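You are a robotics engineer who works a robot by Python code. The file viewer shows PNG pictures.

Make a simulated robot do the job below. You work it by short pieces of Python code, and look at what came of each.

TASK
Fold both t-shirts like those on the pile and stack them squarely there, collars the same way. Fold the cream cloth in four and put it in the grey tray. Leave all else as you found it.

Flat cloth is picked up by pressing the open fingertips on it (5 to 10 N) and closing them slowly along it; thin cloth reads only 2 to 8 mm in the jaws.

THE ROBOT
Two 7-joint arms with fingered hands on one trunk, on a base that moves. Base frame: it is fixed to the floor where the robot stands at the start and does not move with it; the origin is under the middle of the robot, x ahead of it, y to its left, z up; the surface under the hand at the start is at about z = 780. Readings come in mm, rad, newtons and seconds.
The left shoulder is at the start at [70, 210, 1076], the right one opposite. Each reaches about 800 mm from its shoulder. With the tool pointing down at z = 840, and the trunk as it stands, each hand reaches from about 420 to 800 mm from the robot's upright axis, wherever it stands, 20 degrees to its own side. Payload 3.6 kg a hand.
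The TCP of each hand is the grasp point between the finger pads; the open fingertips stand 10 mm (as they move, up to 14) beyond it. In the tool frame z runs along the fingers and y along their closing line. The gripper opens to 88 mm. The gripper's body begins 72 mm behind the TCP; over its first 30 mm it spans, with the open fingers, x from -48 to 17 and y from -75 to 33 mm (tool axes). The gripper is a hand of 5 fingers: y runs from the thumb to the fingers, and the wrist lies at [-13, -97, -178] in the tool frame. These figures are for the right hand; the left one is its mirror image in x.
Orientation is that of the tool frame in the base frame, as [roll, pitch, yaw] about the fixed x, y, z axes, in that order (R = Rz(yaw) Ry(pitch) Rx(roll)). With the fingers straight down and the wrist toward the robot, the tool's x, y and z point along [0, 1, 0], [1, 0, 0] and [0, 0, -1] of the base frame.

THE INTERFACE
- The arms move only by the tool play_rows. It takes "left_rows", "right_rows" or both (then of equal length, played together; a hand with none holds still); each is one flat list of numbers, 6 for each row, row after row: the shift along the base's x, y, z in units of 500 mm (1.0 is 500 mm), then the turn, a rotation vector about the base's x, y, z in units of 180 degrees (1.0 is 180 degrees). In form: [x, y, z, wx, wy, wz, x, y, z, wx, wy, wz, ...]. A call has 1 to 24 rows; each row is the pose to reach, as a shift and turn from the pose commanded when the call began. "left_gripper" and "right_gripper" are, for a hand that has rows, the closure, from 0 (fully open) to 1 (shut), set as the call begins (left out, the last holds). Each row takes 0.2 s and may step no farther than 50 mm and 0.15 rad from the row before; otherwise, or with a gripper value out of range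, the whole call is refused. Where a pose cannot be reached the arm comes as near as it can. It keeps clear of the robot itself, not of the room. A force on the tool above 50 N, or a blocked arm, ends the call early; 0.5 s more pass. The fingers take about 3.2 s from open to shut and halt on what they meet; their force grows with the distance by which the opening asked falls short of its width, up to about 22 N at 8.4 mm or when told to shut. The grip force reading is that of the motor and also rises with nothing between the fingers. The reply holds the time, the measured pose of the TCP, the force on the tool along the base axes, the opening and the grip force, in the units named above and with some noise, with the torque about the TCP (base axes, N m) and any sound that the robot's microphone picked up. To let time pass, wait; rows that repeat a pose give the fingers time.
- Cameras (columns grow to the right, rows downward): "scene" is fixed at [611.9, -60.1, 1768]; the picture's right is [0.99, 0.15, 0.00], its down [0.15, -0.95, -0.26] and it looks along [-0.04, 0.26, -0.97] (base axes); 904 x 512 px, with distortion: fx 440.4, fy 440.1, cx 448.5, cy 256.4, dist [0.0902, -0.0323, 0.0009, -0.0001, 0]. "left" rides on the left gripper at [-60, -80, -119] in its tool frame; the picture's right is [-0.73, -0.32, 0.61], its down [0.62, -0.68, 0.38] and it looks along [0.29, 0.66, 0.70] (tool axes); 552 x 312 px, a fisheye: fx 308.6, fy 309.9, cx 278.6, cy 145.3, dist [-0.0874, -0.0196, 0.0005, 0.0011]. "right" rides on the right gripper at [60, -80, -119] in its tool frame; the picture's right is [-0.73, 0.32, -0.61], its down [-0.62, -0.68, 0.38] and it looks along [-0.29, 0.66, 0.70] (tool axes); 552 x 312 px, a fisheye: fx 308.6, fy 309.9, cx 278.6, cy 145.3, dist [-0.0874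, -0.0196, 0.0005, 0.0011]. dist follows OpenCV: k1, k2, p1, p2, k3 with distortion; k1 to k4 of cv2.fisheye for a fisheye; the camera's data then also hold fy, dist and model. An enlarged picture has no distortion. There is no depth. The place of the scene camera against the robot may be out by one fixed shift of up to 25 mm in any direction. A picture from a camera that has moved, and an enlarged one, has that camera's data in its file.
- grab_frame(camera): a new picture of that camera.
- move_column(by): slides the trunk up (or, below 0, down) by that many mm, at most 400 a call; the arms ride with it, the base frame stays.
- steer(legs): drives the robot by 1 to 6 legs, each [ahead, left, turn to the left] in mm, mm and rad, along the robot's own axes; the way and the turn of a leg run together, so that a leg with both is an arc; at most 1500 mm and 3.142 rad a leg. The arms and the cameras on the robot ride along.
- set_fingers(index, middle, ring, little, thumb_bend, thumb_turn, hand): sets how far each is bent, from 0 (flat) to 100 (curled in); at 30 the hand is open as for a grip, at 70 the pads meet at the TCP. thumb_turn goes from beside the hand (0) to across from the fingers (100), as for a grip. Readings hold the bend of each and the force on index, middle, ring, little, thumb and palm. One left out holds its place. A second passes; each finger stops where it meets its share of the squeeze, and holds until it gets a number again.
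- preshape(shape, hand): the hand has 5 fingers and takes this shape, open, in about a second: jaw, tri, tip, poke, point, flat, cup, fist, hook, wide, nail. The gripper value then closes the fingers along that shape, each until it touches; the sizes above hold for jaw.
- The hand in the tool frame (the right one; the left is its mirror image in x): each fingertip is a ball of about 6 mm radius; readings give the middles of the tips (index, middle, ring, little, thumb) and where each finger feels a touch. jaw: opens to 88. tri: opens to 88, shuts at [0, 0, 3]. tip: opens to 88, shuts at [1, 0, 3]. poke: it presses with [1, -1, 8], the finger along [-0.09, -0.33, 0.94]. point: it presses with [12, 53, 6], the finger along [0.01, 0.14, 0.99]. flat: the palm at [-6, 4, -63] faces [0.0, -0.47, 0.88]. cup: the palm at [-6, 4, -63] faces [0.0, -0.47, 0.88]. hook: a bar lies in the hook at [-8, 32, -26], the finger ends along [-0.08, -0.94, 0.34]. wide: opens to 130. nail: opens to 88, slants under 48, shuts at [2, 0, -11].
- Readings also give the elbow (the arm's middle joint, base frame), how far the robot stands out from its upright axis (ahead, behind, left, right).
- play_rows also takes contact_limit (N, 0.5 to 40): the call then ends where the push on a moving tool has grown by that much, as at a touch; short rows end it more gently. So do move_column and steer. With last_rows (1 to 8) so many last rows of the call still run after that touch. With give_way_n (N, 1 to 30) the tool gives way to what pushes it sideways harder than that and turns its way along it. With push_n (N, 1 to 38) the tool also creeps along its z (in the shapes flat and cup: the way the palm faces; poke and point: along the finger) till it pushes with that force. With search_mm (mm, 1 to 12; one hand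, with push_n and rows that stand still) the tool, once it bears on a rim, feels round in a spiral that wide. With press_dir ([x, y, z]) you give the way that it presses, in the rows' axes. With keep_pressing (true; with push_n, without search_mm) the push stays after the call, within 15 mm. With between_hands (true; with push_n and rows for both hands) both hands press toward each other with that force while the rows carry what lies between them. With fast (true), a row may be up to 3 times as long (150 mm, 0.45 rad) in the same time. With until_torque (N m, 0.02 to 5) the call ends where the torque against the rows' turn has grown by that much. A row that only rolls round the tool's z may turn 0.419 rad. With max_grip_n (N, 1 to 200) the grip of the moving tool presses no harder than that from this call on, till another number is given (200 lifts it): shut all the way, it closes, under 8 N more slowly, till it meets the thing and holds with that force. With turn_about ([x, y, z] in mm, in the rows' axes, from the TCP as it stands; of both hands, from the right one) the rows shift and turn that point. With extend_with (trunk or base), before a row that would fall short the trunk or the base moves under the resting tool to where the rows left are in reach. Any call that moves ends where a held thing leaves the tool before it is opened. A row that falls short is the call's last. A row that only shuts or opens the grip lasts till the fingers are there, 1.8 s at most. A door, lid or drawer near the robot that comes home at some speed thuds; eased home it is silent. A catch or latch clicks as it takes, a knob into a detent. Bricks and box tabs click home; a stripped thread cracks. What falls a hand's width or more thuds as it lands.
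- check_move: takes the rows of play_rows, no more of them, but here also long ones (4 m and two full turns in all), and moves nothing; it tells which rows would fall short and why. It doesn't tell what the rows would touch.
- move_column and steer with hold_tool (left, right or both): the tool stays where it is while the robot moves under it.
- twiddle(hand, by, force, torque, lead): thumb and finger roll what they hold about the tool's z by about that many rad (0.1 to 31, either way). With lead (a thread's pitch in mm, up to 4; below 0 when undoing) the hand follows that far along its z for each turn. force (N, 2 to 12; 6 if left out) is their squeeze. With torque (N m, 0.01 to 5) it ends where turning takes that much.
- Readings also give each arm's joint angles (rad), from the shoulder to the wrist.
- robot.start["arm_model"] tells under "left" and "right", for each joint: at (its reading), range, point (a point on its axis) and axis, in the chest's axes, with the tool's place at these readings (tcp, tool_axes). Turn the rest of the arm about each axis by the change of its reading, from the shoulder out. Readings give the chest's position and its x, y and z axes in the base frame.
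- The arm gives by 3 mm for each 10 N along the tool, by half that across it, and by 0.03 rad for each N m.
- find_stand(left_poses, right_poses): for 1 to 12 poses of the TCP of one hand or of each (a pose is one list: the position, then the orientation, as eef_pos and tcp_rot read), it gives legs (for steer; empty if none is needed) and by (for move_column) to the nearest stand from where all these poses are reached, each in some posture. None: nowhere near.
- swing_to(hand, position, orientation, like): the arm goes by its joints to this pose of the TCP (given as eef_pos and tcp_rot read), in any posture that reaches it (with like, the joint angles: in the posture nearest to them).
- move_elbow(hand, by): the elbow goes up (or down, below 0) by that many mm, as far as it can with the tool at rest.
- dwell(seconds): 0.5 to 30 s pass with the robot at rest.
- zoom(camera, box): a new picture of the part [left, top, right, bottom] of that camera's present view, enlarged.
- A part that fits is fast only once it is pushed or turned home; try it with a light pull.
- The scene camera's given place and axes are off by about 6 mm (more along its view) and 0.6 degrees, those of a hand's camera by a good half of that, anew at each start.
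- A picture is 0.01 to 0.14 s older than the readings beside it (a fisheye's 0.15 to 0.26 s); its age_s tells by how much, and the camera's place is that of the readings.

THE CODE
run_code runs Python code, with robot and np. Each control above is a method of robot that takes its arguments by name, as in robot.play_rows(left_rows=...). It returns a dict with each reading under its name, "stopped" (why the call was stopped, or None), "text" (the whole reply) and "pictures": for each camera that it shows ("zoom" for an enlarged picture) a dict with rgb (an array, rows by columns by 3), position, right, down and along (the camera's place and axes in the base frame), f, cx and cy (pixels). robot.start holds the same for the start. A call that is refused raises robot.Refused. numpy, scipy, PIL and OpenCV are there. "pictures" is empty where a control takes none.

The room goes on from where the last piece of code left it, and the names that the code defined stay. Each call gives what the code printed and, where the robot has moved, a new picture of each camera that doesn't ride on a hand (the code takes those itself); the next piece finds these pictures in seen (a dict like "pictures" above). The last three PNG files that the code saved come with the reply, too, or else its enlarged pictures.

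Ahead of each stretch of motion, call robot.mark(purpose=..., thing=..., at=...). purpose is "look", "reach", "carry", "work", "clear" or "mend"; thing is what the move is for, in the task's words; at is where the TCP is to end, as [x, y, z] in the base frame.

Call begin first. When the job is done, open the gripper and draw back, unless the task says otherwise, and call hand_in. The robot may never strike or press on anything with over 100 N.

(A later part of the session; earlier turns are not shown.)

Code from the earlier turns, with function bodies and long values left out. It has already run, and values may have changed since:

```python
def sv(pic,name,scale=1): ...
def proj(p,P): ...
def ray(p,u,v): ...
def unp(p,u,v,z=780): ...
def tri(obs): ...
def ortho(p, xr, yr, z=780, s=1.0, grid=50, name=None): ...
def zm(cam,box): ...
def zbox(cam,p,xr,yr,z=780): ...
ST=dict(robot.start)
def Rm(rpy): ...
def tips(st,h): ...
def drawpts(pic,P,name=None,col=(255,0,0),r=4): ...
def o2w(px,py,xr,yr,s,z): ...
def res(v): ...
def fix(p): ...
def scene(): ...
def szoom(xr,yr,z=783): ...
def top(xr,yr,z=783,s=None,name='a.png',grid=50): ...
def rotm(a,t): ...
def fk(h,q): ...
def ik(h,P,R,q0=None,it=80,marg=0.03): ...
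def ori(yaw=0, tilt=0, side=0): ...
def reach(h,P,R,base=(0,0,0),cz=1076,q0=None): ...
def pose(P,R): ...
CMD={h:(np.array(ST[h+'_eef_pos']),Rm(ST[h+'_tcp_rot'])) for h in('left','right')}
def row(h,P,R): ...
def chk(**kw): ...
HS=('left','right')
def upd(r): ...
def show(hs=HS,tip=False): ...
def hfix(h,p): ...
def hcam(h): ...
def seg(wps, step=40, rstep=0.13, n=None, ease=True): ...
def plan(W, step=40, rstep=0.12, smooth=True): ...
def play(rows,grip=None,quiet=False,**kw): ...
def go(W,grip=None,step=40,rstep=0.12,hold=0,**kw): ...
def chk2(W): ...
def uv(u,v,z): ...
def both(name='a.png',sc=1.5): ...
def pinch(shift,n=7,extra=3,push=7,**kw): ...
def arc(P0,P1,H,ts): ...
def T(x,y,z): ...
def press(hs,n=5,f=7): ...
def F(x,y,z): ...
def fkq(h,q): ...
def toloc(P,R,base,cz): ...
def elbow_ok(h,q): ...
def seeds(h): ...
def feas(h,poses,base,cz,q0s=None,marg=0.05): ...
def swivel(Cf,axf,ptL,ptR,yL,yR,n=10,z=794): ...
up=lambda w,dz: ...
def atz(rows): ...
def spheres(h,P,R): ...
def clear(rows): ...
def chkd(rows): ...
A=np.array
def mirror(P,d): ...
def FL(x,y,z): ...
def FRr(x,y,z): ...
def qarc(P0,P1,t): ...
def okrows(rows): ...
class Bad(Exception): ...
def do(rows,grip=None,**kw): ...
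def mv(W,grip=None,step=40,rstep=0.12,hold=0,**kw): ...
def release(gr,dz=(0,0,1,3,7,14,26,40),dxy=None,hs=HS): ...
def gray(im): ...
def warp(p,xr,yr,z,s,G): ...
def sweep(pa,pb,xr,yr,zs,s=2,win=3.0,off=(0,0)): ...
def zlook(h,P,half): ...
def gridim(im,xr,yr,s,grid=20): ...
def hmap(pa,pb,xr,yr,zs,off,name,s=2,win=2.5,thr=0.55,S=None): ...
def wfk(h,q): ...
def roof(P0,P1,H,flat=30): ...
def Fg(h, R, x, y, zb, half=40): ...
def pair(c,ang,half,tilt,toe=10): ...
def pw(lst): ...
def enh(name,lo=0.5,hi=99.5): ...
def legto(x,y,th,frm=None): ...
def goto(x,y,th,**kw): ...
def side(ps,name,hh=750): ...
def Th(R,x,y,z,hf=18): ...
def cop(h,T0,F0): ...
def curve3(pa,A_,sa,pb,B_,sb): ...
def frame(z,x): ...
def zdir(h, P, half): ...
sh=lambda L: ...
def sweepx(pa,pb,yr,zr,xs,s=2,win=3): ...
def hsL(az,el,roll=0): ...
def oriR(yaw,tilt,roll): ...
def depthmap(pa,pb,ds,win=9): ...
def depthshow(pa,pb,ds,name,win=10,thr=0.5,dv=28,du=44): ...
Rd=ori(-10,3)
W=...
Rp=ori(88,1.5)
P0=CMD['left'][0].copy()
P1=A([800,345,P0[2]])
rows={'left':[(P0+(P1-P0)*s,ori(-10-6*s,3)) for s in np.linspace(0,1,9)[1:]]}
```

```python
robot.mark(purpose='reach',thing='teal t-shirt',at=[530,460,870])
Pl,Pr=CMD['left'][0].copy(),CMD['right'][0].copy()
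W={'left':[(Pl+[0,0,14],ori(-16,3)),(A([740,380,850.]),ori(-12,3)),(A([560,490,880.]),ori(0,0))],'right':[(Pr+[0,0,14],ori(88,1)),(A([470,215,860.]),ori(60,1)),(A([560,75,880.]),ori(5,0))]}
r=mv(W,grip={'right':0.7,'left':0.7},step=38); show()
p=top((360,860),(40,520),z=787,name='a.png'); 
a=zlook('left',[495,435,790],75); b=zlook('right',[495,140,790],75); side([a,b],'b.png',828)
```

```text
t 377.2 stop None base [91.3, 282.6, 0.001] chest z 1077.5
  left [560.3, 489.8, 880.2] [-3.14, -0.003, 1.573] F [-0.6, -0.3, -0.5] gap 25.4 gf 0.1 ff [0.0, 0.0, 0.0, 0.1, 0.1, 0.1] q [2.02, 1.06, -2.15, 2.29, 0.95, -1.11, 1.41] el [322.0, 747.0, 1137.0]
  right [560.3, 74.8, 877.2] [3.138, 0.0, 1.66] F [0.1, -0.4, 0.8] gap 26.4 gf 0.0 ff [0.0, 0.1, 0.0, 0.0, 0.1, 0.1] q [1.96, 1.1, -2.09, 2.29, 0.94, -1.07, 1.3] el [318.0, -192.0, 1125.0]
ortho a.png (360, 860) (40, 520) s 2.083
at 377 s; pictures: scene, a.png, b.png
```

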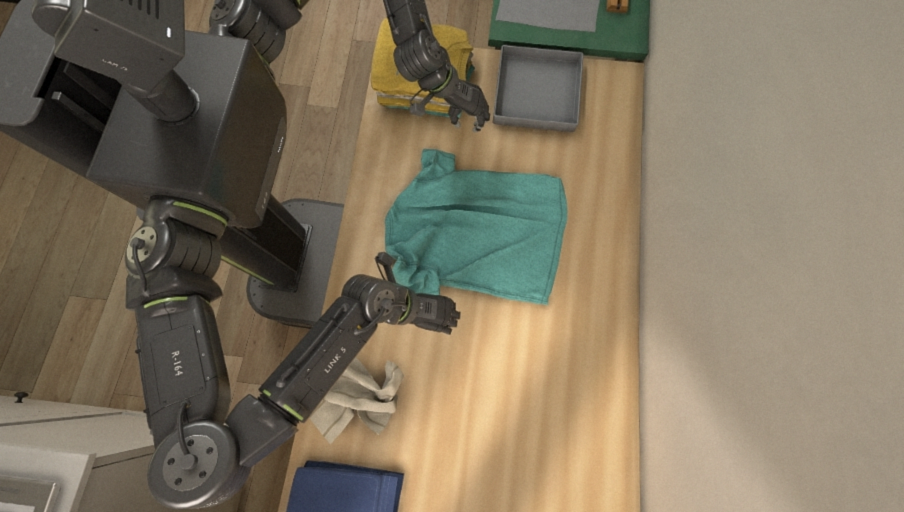

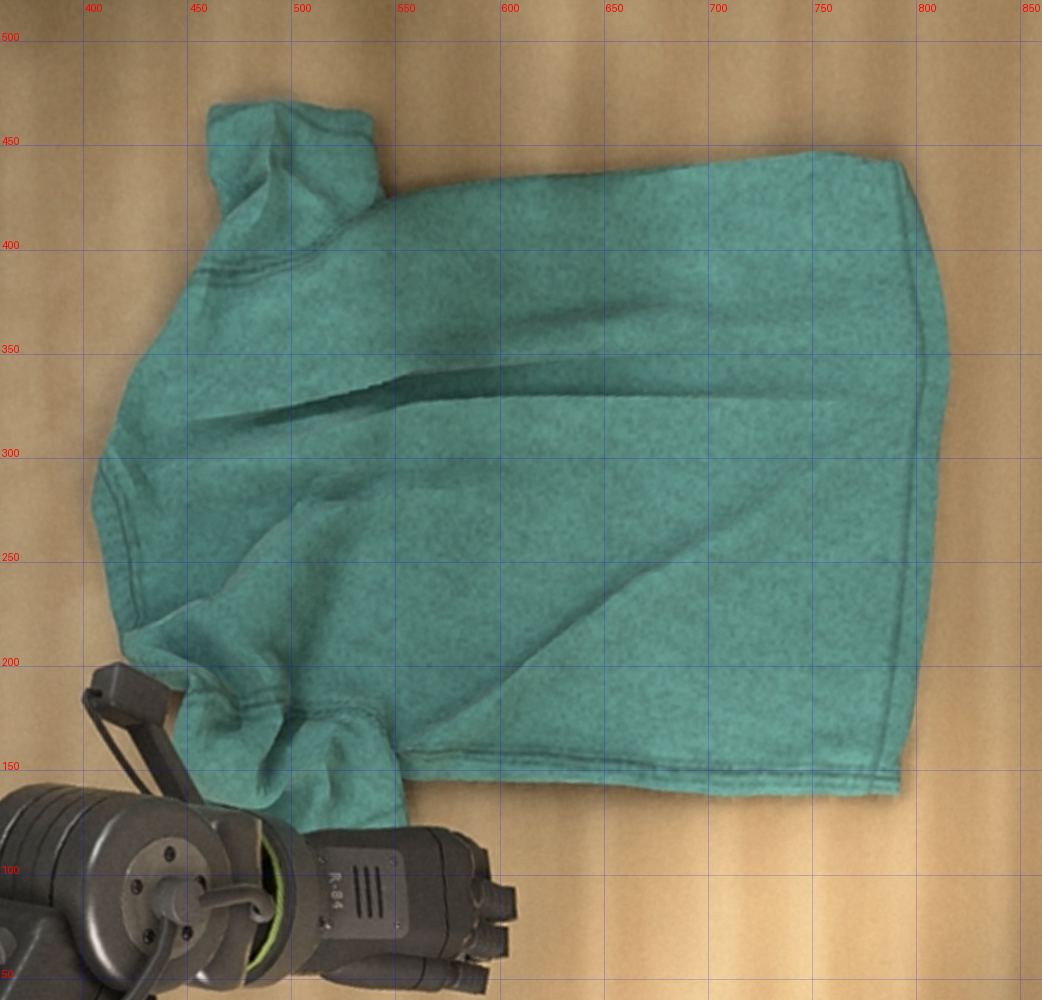

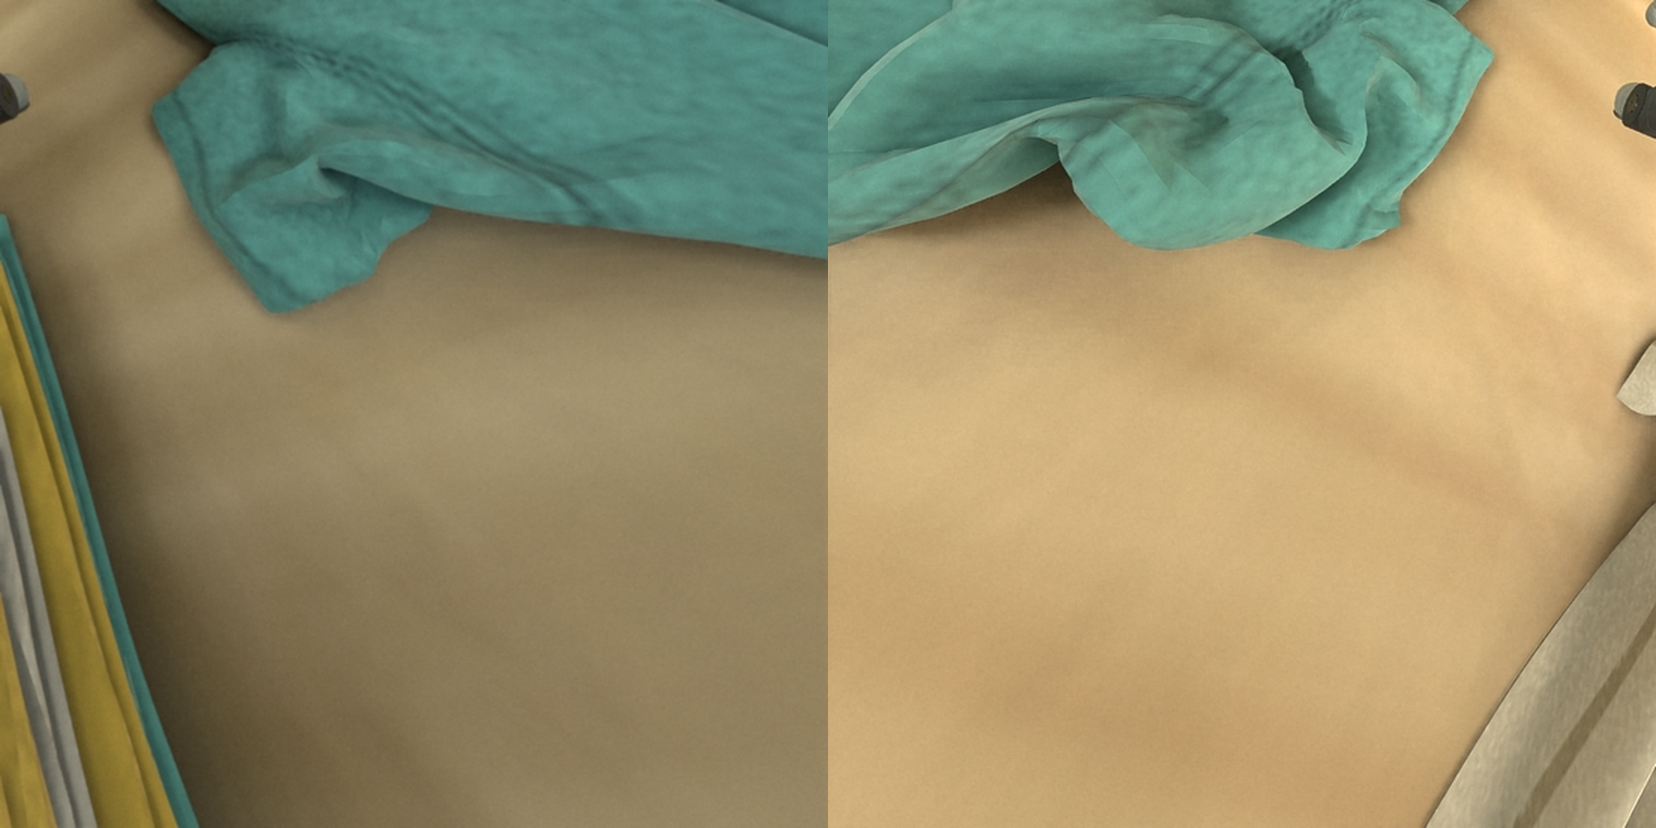

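```python
Rl,Rr_=ori(-4,2),ori(10,2)
W={'left':[(A([510,462,835.]),Rl),(A([498,455,808.]),Rl),(A([498,455,794.]),Rl)],'right':[(A([522,106,835.]),Rr_),(A([514,116,808.]),Rr_),(A([514,117,794.]),Rr_)]}
r=mv(W,grip={'left':0.6,'right':0.6},step=25); press(HS,4,6); show(tip=True)
robot.mark(purpose='work',thing='teal t-shirt',at=[522,484,792])
Pl,Pr=CMD['left'][0].copy(),CMD['right'][0].copy()
rows={'left':[(Pl+A([22,30,0])*s,ori(-4-20*s,2)) for s in np.linspace(0,1,7)[1:]],'right':[(Pr+A([8,-44,0])*s,ori(10+14*s,2)) for s in np.linspace(0,1,7)[1:]]}
r=play(rows,push_n=6,quiet=True); show()
p=top((360,860),(20,540),z=787,name='a.png'); both('b.png',1.5)
```

```text
t 380.2 stop None base [91.3, 282.6, 0.001] chest z 1077.8
  left [497.3, 455.2, 791.5] [3.112, -0.002, 1.499] F [-0.5, -1.1, 5.8] gap 34.8 gf 0.0 ff [0.0, 0.0, 0.0, 0.0, 0.0, 0.0] q [1.73, 0.99, -2.24, 2.44, 0.47, -1.17, 1.72] el [347.0, 736.0, 1091.0]
    tips [[519.9, 448.1, 788.4], [521.1, 461.9, 788.9], [522.6, 476.1, 791.2], [525.8, 489.1, 801.4], [472.9, 457.2, 788.8]]
  right [513.1, 117.5, 791.7] [3.11, -0.002, 1.745] F [-0.8, 0.0, 5.0] gap 34.5 gf 0.0 ff [0.1, 0.1, 0.0, 0.0, 0.1, 0.0] q [1.69, 1.0, -2.16, 2.39, 0.5, -1.09, 1.59] el [350.0, -174.0, 1084.0]
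    tips [[535.0, 125.9, 789.3], [537.5, 112.9, 789.5], [540.3, 99.2, 791.6], [543.4, 85.6, 803.3], [489.6, 113.6, 789.0]]
t 382.0 stop None base [91.3, 282.6, 0.001] chest z 1077.7
  left [518.8, 484.3, 791.9] [3.112, 0.002, 1.15] F [-1.7, -1.7, 4.7] gap 34.5 gf 0.0 ff [0.0, 0.1, 0.0, 0.0, 0.0, 0.0] q [1.88, 1.16, -2.36, 2.31, 0.6, -0.71, 1.19] el [301.0, 764.0, 1101.0]
  right [521.4, 74.2, 791.6] [3.105, 0.0, 1.986] F [-0.6, 0.3, 3.9] gap 36.0 gf 0.0 ff [0.1, 0.1, 0.0, 0.1, 0.1, 0.0] q [1.8, 1.2, -2.27, 2.31, 0.62, -0.74, 1.14] el [295.0, -207.0, 1089.0]
ortho a.png (360, 860) (20, 540) s 1.923
at 382 s; pictures: scene, a.png, b.png
```

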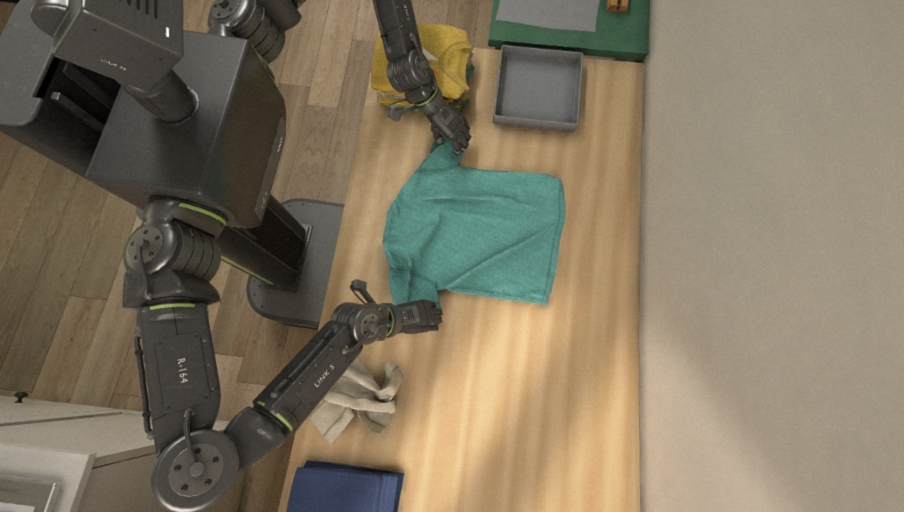

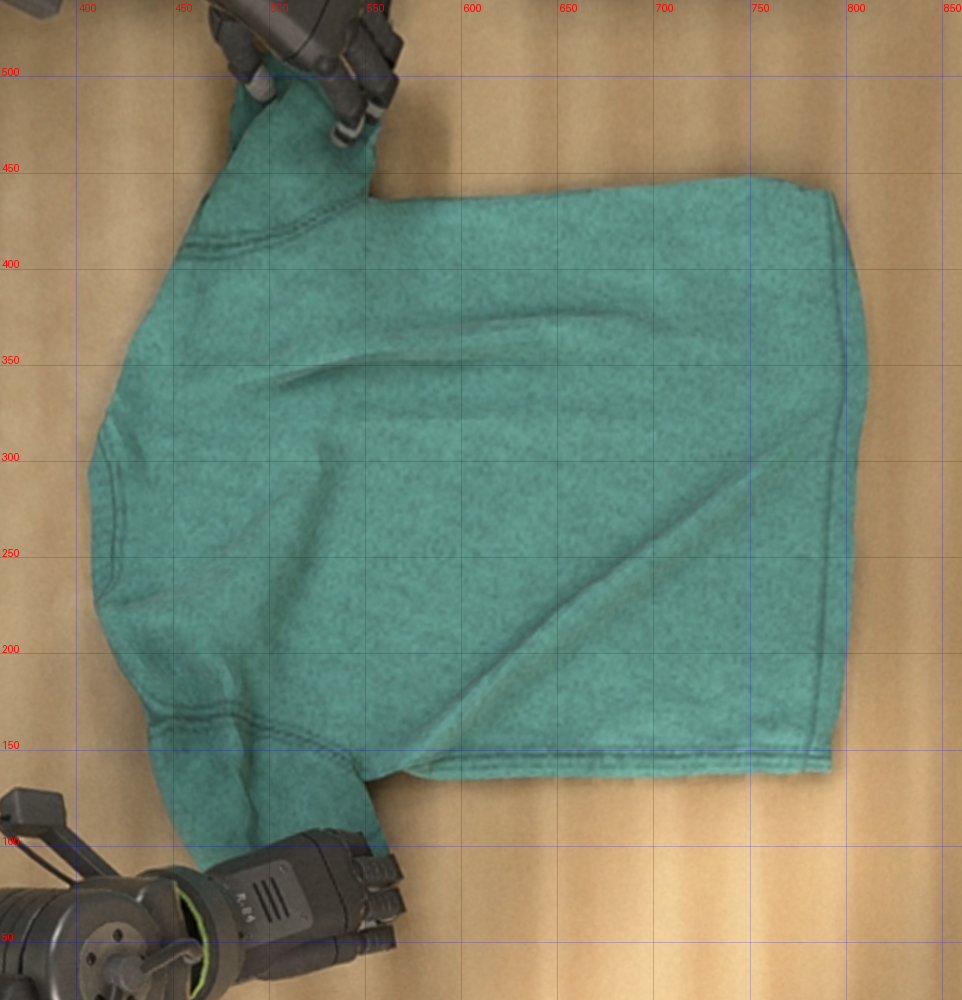

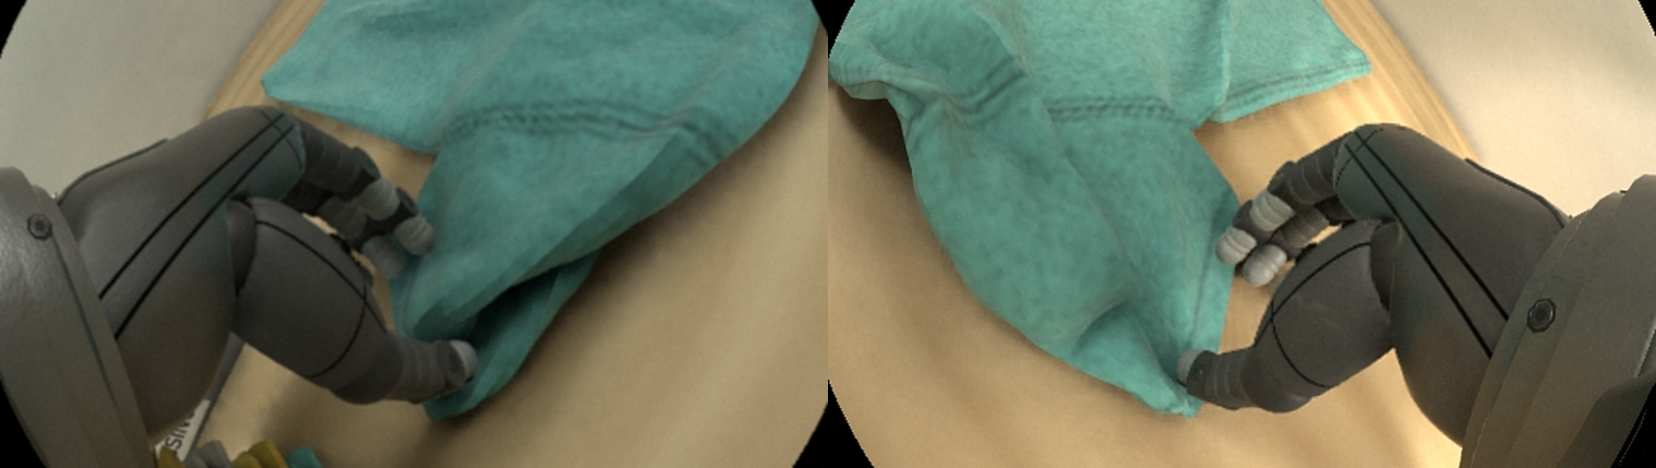

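```python
Pl,Pr=CMD['left'][0].copy(),CMD['right'][0].copy()
rows={'left':[(Pl+A([4,13,0])*s,ori(-24-14*s,3)) for s in np.linspace(0,1,5)[1:]],'right':[(Pr+A([6,-15,0])*s,ori(24+14*s,3)) for s in np.linspace(0,1,5)[1:]]}
r=play(rows,push_n=6,quiet=True); show()
p=top((360,860),(20,540),z=787,name='a.png'); both('b.png',1.5)
```

```text
t 383.8 stop None base [91.3, 282.7, 0.003] chest z 1077.7
  left [522.9, 497.7, 792.2] [3.086, 0.0, 0.915] F [-0.3, -2.9, 6.2] gap 34.6 gf 0.1 ff [0.0, 0.0, 0.0, 0.0, 0.0, 0.0] q [2.02, 1.18, -2.52, 2.22, 0.82, -0.44, 0.78] el [288.0, 769.0, 1114.0]
  right [527.0, 59.7, 792.3] [3.091, 0.002, 2.232] F [-1.2, 1.4, 8.3] gap 34.8 gf 0.0 ff [0.0, 0.0, 0.0, 0.0, 0.0, 0.1] q [1.94, 1.24, -2.41, 2.21, 0.92, -0.48, 0.64] el [282.0, -213.0, 1100.0]
ortho a.png (360, 860) (20, 540) s 1.923
at 385 s; pictures: scene, a.png, b.png
```

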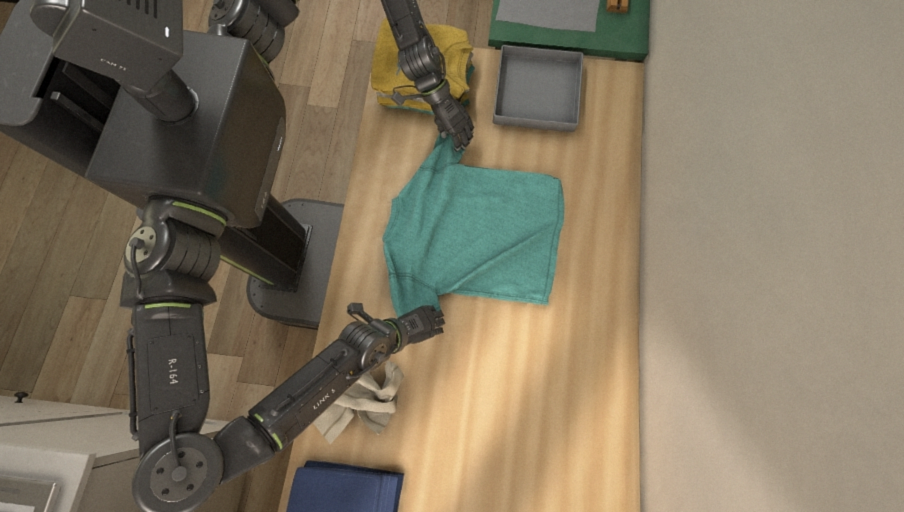

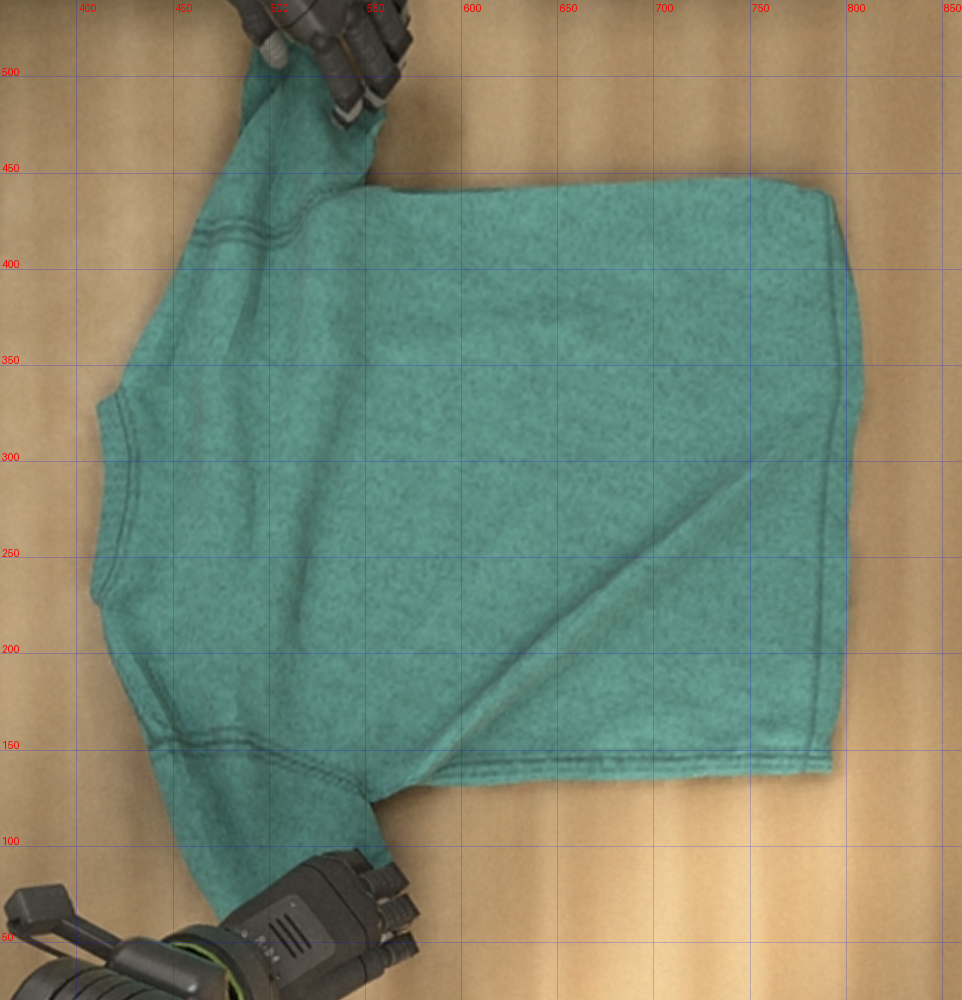

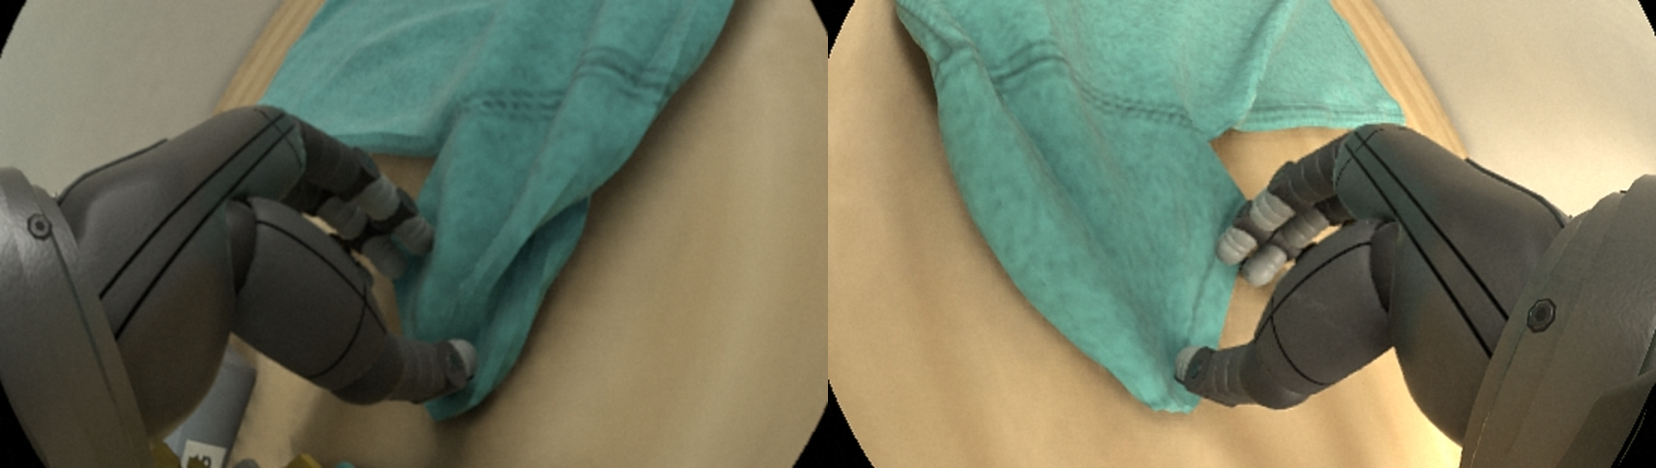

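```python
cz=ST['chest position'][2]; qr=A(ST['right_joint angles']); ql=A(ST['left_joint angles'])
for base in [(130,287,0),(150,287,0),(150,320,0),(150,255,0),(160,287,0)]:
    a=feas('right',[(A([650,250,880.]),ori(50)),(A([778,425,791.]),ori(60)),(A([780,376,850.]),ori(60)),(A([780,320,800.]),ori(60))],base,cz,[qr])
    b=feas('left',[(A([525,490,791.]),ori(-90)),(A([520,376,920.]),ori(-90)),(A([520,250,800.]),ori(-90))],base,cz,[ql])
    c=feas('left',[(A([650,320,880.]),ori(-50)),(A([778,152,791.]),ori(-60)),(A([780,200,850.]),ori(-60)),(A([780,250,800.]),ori(-60))],base,cz,[ql])
    d=feas('right',[(A([525,70,791.]),ori(90)),(A([520,200,920.]),ori(90)),(A([520,330,800.]),ori(90))],base,cz,[qr])
    print(base,[None if q is None else np.round([x[3] for x in q],2).tolist() for q in (a,b,c,d)])
```

```text
(130, 287, 0) [None, [2.03, 2.17, 1.98], None, [2.02, 2.17, 1.97]]
(150, 287, 0) [[1.94, 0.59, 0.91, 1.01], [2.11, 2.25, 2.06], [1.94, 0.62, 0.92, 1.0], [2.1, 2.24, 2.04]]
(150, 320, 0) [[1.97, 0.78, 1.01, 1.08], [2.14, 2.23, 1.99], [1.89, 0.3, 0.79, 0.91], [2.05, 2.25, 2.1]]
(150, 255, 0) [None, [2.07, 2.25, 2.11], [1.96, 0.79, 1.02, 1.07], [2.13, 2.23, 1.98]]
(160, 287, 0) [[1.98, 0.72, 0.99, 1.09], [2.15, 2.28, 2.09], [1.98, 0.74, 1.0, 1.08], [2.13, 2.28, 2.08]]
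at 385 s; pictures: none, as the robot has not moved
```

```python
robot.mark(purpose='reach',thing='teal t-shirt',at=[530,490,880])
Pl,Pr=CMD['left'][0].copy(),CMD['right'][0].copy()
r=mv({'left':[(Pl+[0,0,15],ori(-38,3)),(A([515,490,890.]),ori(-62,0))],'right':[(Pr+[0,0,15],ori(38,3)),(A([560,120,880.]),ori(48,0))]},grip={'left':0.58,'right':0.58},step=30)
r=goto(154,290,0.0); show()
p=top((380,840),(20,560),z=785,name='a.png')
a=zlook('left',[515,480,790],70); sv(a,'b.png',1.5); ortho(a,(430,600),(400,560),787,5,10,'c.png')
```

```text
t 387.6 stop None base [157.0, 285.5, 0.003] chest z 1078.5
  left [580.7, 497.8, 887.3] [3.136, 0.002, 0.48] F [-0.3, -1.1, 0.6] gap 36.1 gf 0.0 ff [0.0, 0.1, 0.0, 0.0, 0.0, 0.1] q [2.13, 1.26, -2.24, 2.17, 1.85, -0.74, -0.36] el [331.0, 784.0, 1124.0]
  right [624.7, 126.6, 876.3] [3.142, 0.002, 2.412] F [-0.5, -1.3, 0.4] gap 37.3 gf 0.0 ff [0.1, 0.0, 0.0, 0.0, 0.1, 0.0] q [1.94, 1.07, -2.09, 2.12, 1.46, -0.68, 0.26] el [390.0, -178.0, 1127.0]
ortho a.png (380, 840) (20, 560) s 1.852
at 388 s; pictures: scene, a.png, b.png, c.png
```

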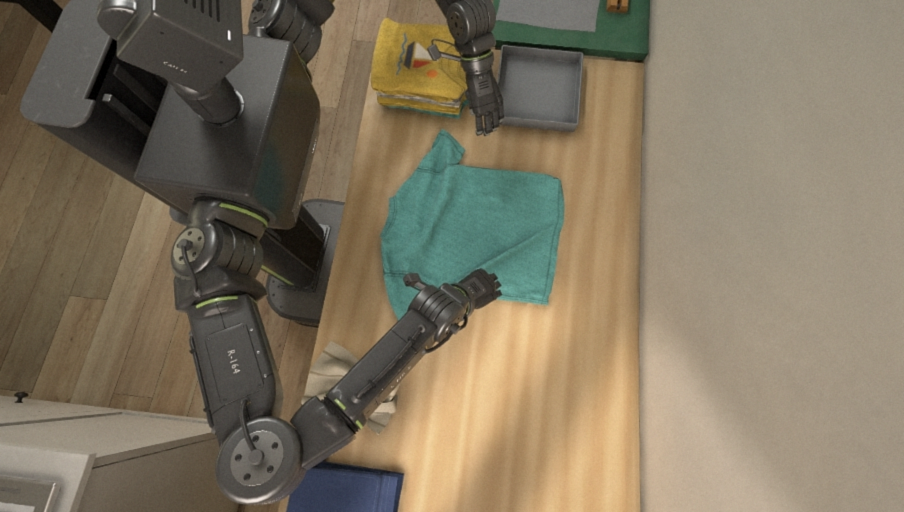

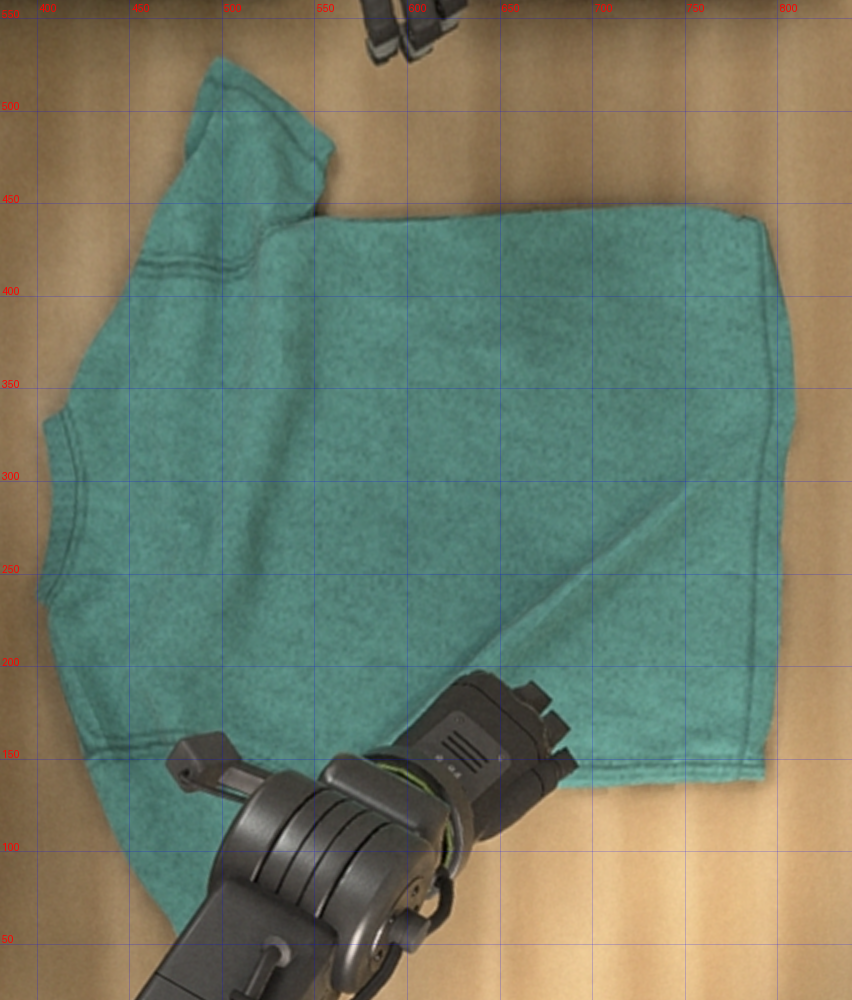

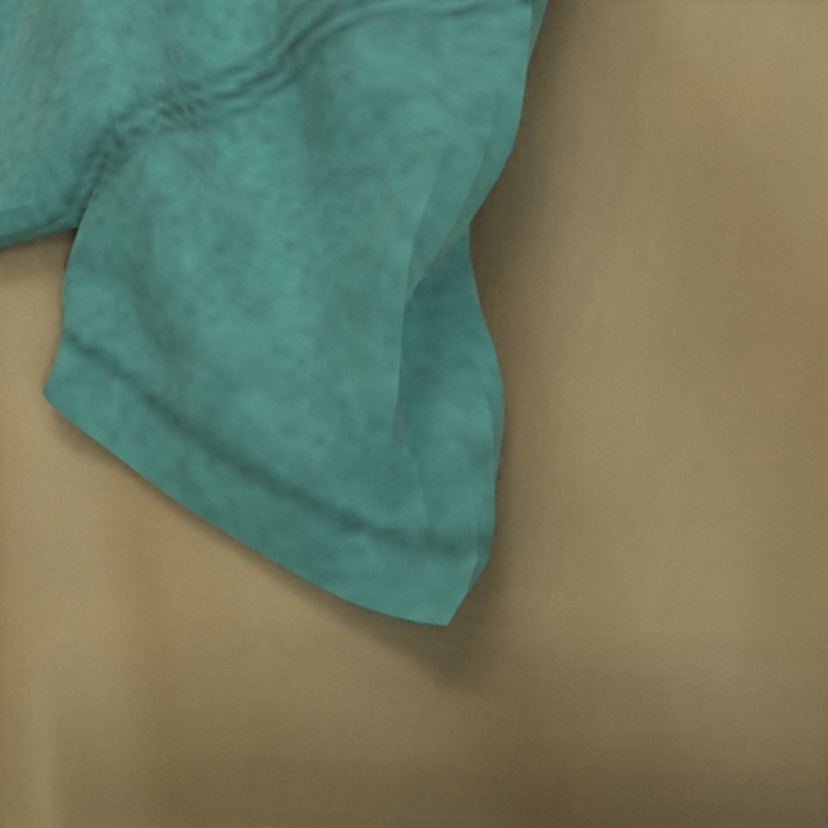

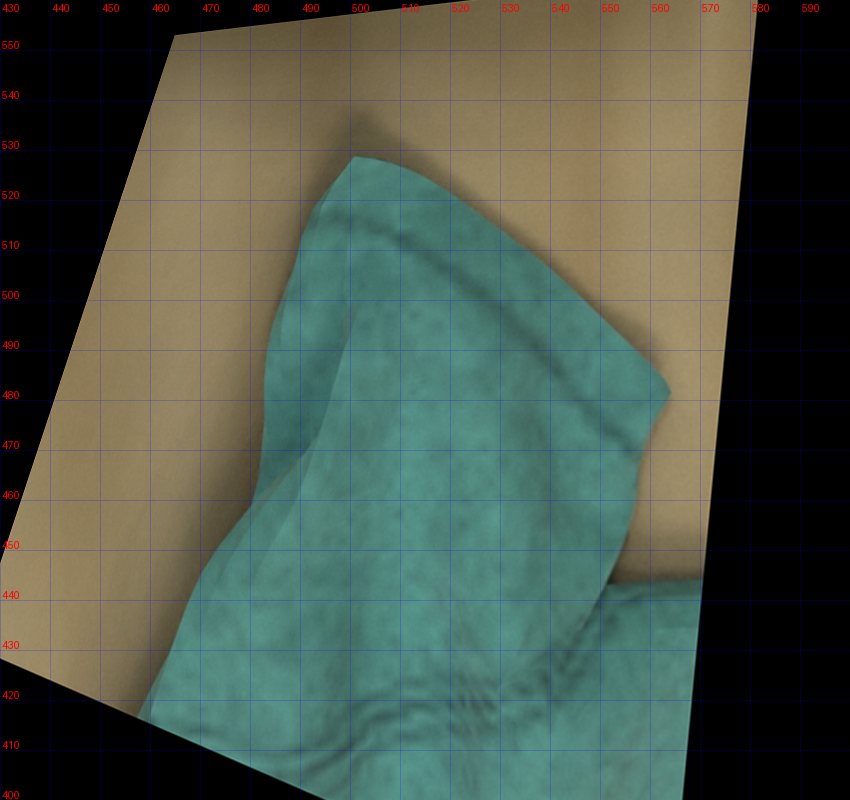

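```python
robot.mark(purpose='reach',thing='teal t-shirt',at=[535,481,792])
Rl,Rr_=ori(-105,2),ori(68,2)
W={'left':[(A([556,486,860.]),ori(-85,1)),(A([537,481,825.]),Rl),(A([535,481,803.]),Rl)],'right':[(A([705,300,875.]),ori(58,1)),(A([766,415,830.]),Rr_),(A([770,423,803.]),Rr_)]}
rows=plan(W,38); chkd(rows)
r=do(rows,grip={'left':0.72,'right':0.74}); show(tip=True)
T0={h:A(ST[h+'_ft_torque']) for h in HS}; F0={h:A(ST[h+'_ft_force']) for h in HS}
a=zlook('left',CMD['left'][0],80); b=zlook('right',CMD['right'][0],80)
def mk(p,h,z=785):
    T=tips(ST,h); return {'rgb':A(drawpts(p,[[t[0],t[1],z] for t in T]))}
side([mk(a,'left'),mk(b,'right')],'a.png',828)
```

```text
every row is in reach
rows 10 clear (np.float64(123.1), 9)
t 390.7 stop None base [156.9, 285.5, 0.003] chest z 1076.0
  left [533.3, 481.3, 803.4] [3.105, -0.004, -0.263] F [-0.4, 0.0, -0.4] gap 24.2 gf 0.1 ff [0.1, 0.1, 0.1, 0.0, 0.0, 0.1] q [1.77, 1.13, -2.14, 2.03, 2.19, -0.88, -1.33] el [376.0, 766.0, 1091.0]
    tips [[523.3, 464.3, 800.2], [537.2, 460.8, 800.7], [550.4, 457.6, 803.8], [562.5, 452.6, 814.0], [538.1, 498.8, 799.2]]
  right [768.8, 423.5, 803.2] [3.1, 0.002, 2.759] F [0.2, 0.0, 0.5] gap 22.5 gf 0.1 ff [0.0, 0.0, 0.1, 0.1, 0.0, 0.1] q [1.42, -0.06, -1.67, 0.78, 1.84, -0.77, -0.5] el [526.0, 125.0, 1028.0]
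    tips [[770.5, 441.1, 800.9], [784.1, 436.2, 801.6], [797.6, 431.4, 803.4], [809.4, 427.6, 814.4], [762.9, 407.1, 799.0]]
at 391 s; pictures: scene, a.png
```

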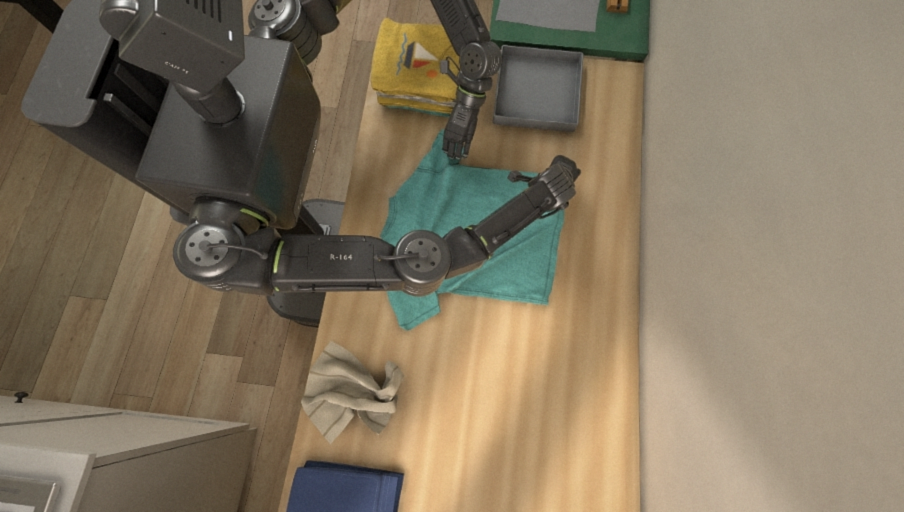

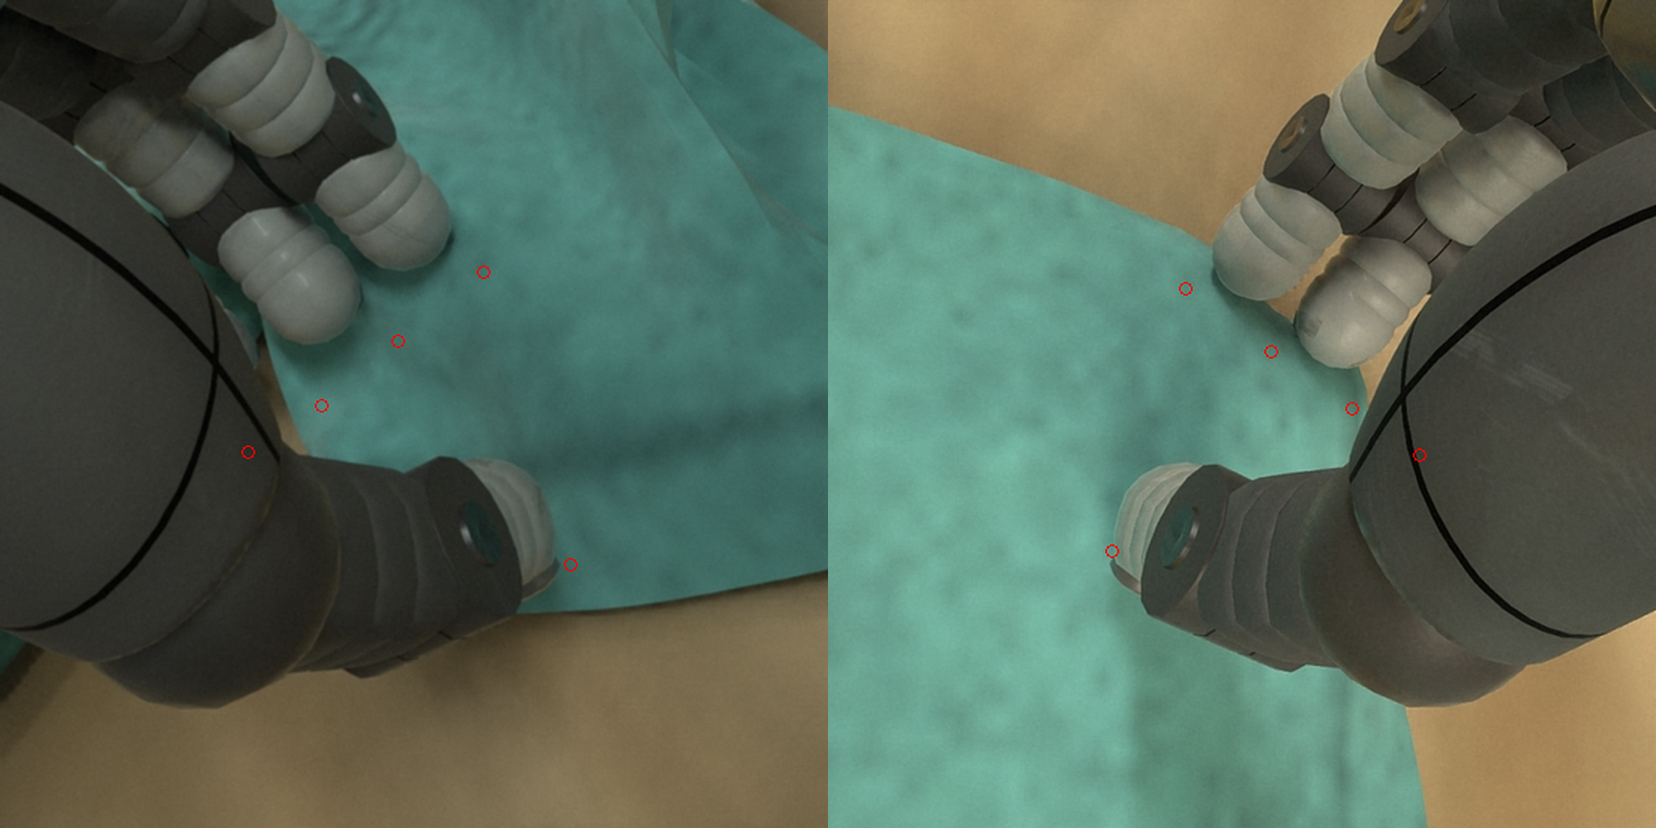

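```python
r=play({'left':[(A([534,482,794.]),Rl)],'right':[(A([769,424,794.]),Rr_)]},quiet=True)
press(HS,5,8); show(tip=True)
for h in HS: cop(h,T0[h],F0[h])
```

```text
t 392.7 stop None base [157.0, 285.5, 0.003] chest z 1076.2
  left [534.0, 480.9, 791.6] [3.103, -0.005, -0.263] F [0.9, -0.6, 8.4] gap 24.4 gf 0.1 ff [0.0, 0.0, 0.0, 0.0, 0.0, 0.0] q [1.73, 1.12, -2.14, 2.0, 2.19, -0.86, -1.36] el [380.0, 764.0, 1086.0]
    tips [[524.6, 464.4, 788.7], [537.5, 460.6, 789.2], [551.1, 457.2, 792.0], [563.2, 452.2, 802.3], [538.8, 498.4, 787.4]]
  right [769.2, 423.4, 792.7] [3.112, 0.0, 2.759] F [-0.3, -1.3, 7.2] gap 23.4 gf 0.0 ff [0.0, 0.1, 0.1, 0.0, 0.0, 0.1] q [1.4, -0.09, -1.66, 0.7, 1.84, -0.78, -0.54] el [523.0, 136.0, 1021.0]
    tips [[770.9, 441.0, 790.2], [784.5, 436.1, 790.9], [798.0, 431.3, 792.6], [809.9, 427.6, 803.6], [762.9, 406.5, 790.9]]
left centre of pressure (tool x,y) -13.7 2.7 F [ 1.5  0.6 -8.8] T [-0.029 -0.107  0.026]
right centre of pressure (tool x,y) -1.1 6.8 F [-0.  -1.2 -6.7] T [-0.035 -0.007 -0.   ]
at 393 s; pictures: scene
```

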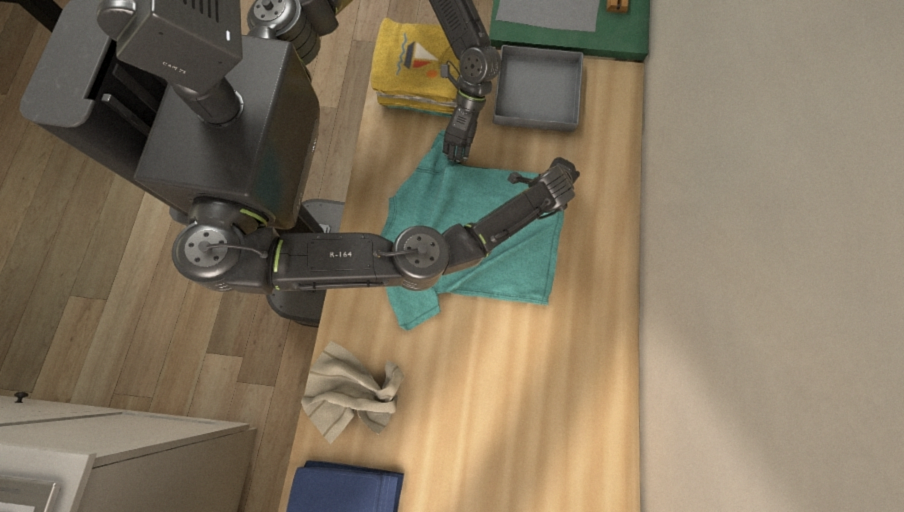

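```python
r=pinch({'left':[-3.4,-12.5,0],'right':[-3,-7.4,0]},n=5,extra=3,push=8); show(tip=True)
a=zlook('left',CMD['left'][0],80); b=zlook('right',CMD['right'][0],80); side([a,b],'a.png',700)
p=top((380,840),(20,560),z=785,name='b.png')
```

```text
t 394.8 stop None base [157.0, 285.5, 0.003] chest z 1076.0
  left [531.6, 468.6, 792.4] [3.107, -0.003, -0.262] F [0.5, 0.6, 7.8] gap 0.0 gf 22.1 ff [0.1, 0.0, 0.0, 0.0, 0.0, 0.0] q [1.73, 1.09, -2.13, 2.03, 2.17, -0.84, -1.31] el [386.0, 761.0, 1087.0]
    tips [[524.7, 466.0, 788.1], [539.8, 464.0, 789.6], [555.1, 463.3, 792.3], [566.6, 459.8, 802.4], [533.0, 472.5, 789.4]]
  right [766.8, 416.5, 793.0] [3.11, 0.0, 2.759] F [0.8, -0.7, 8.0] gap 0.0 gf 22.2 ff [0.0, 0.0, 0.0, 0.1, 0.0, 0.0] q [1.4, -0.05, -1.66, 0.78, 1.83, -0.77, -0.51] el [525.0, 123.0, 1023.0]
    tips [[762.5, 424.1, 789.6], [774.8, 413.2, 791.7], [787.7, 406.9, 792.8], [799.7, 402.8, 802.8], [765.4, 410.7, 789.8]]
ortho b.png (380, 840) (20, 560) s 1.852
at 395 s; pictures: scene, a.png, b.png
```

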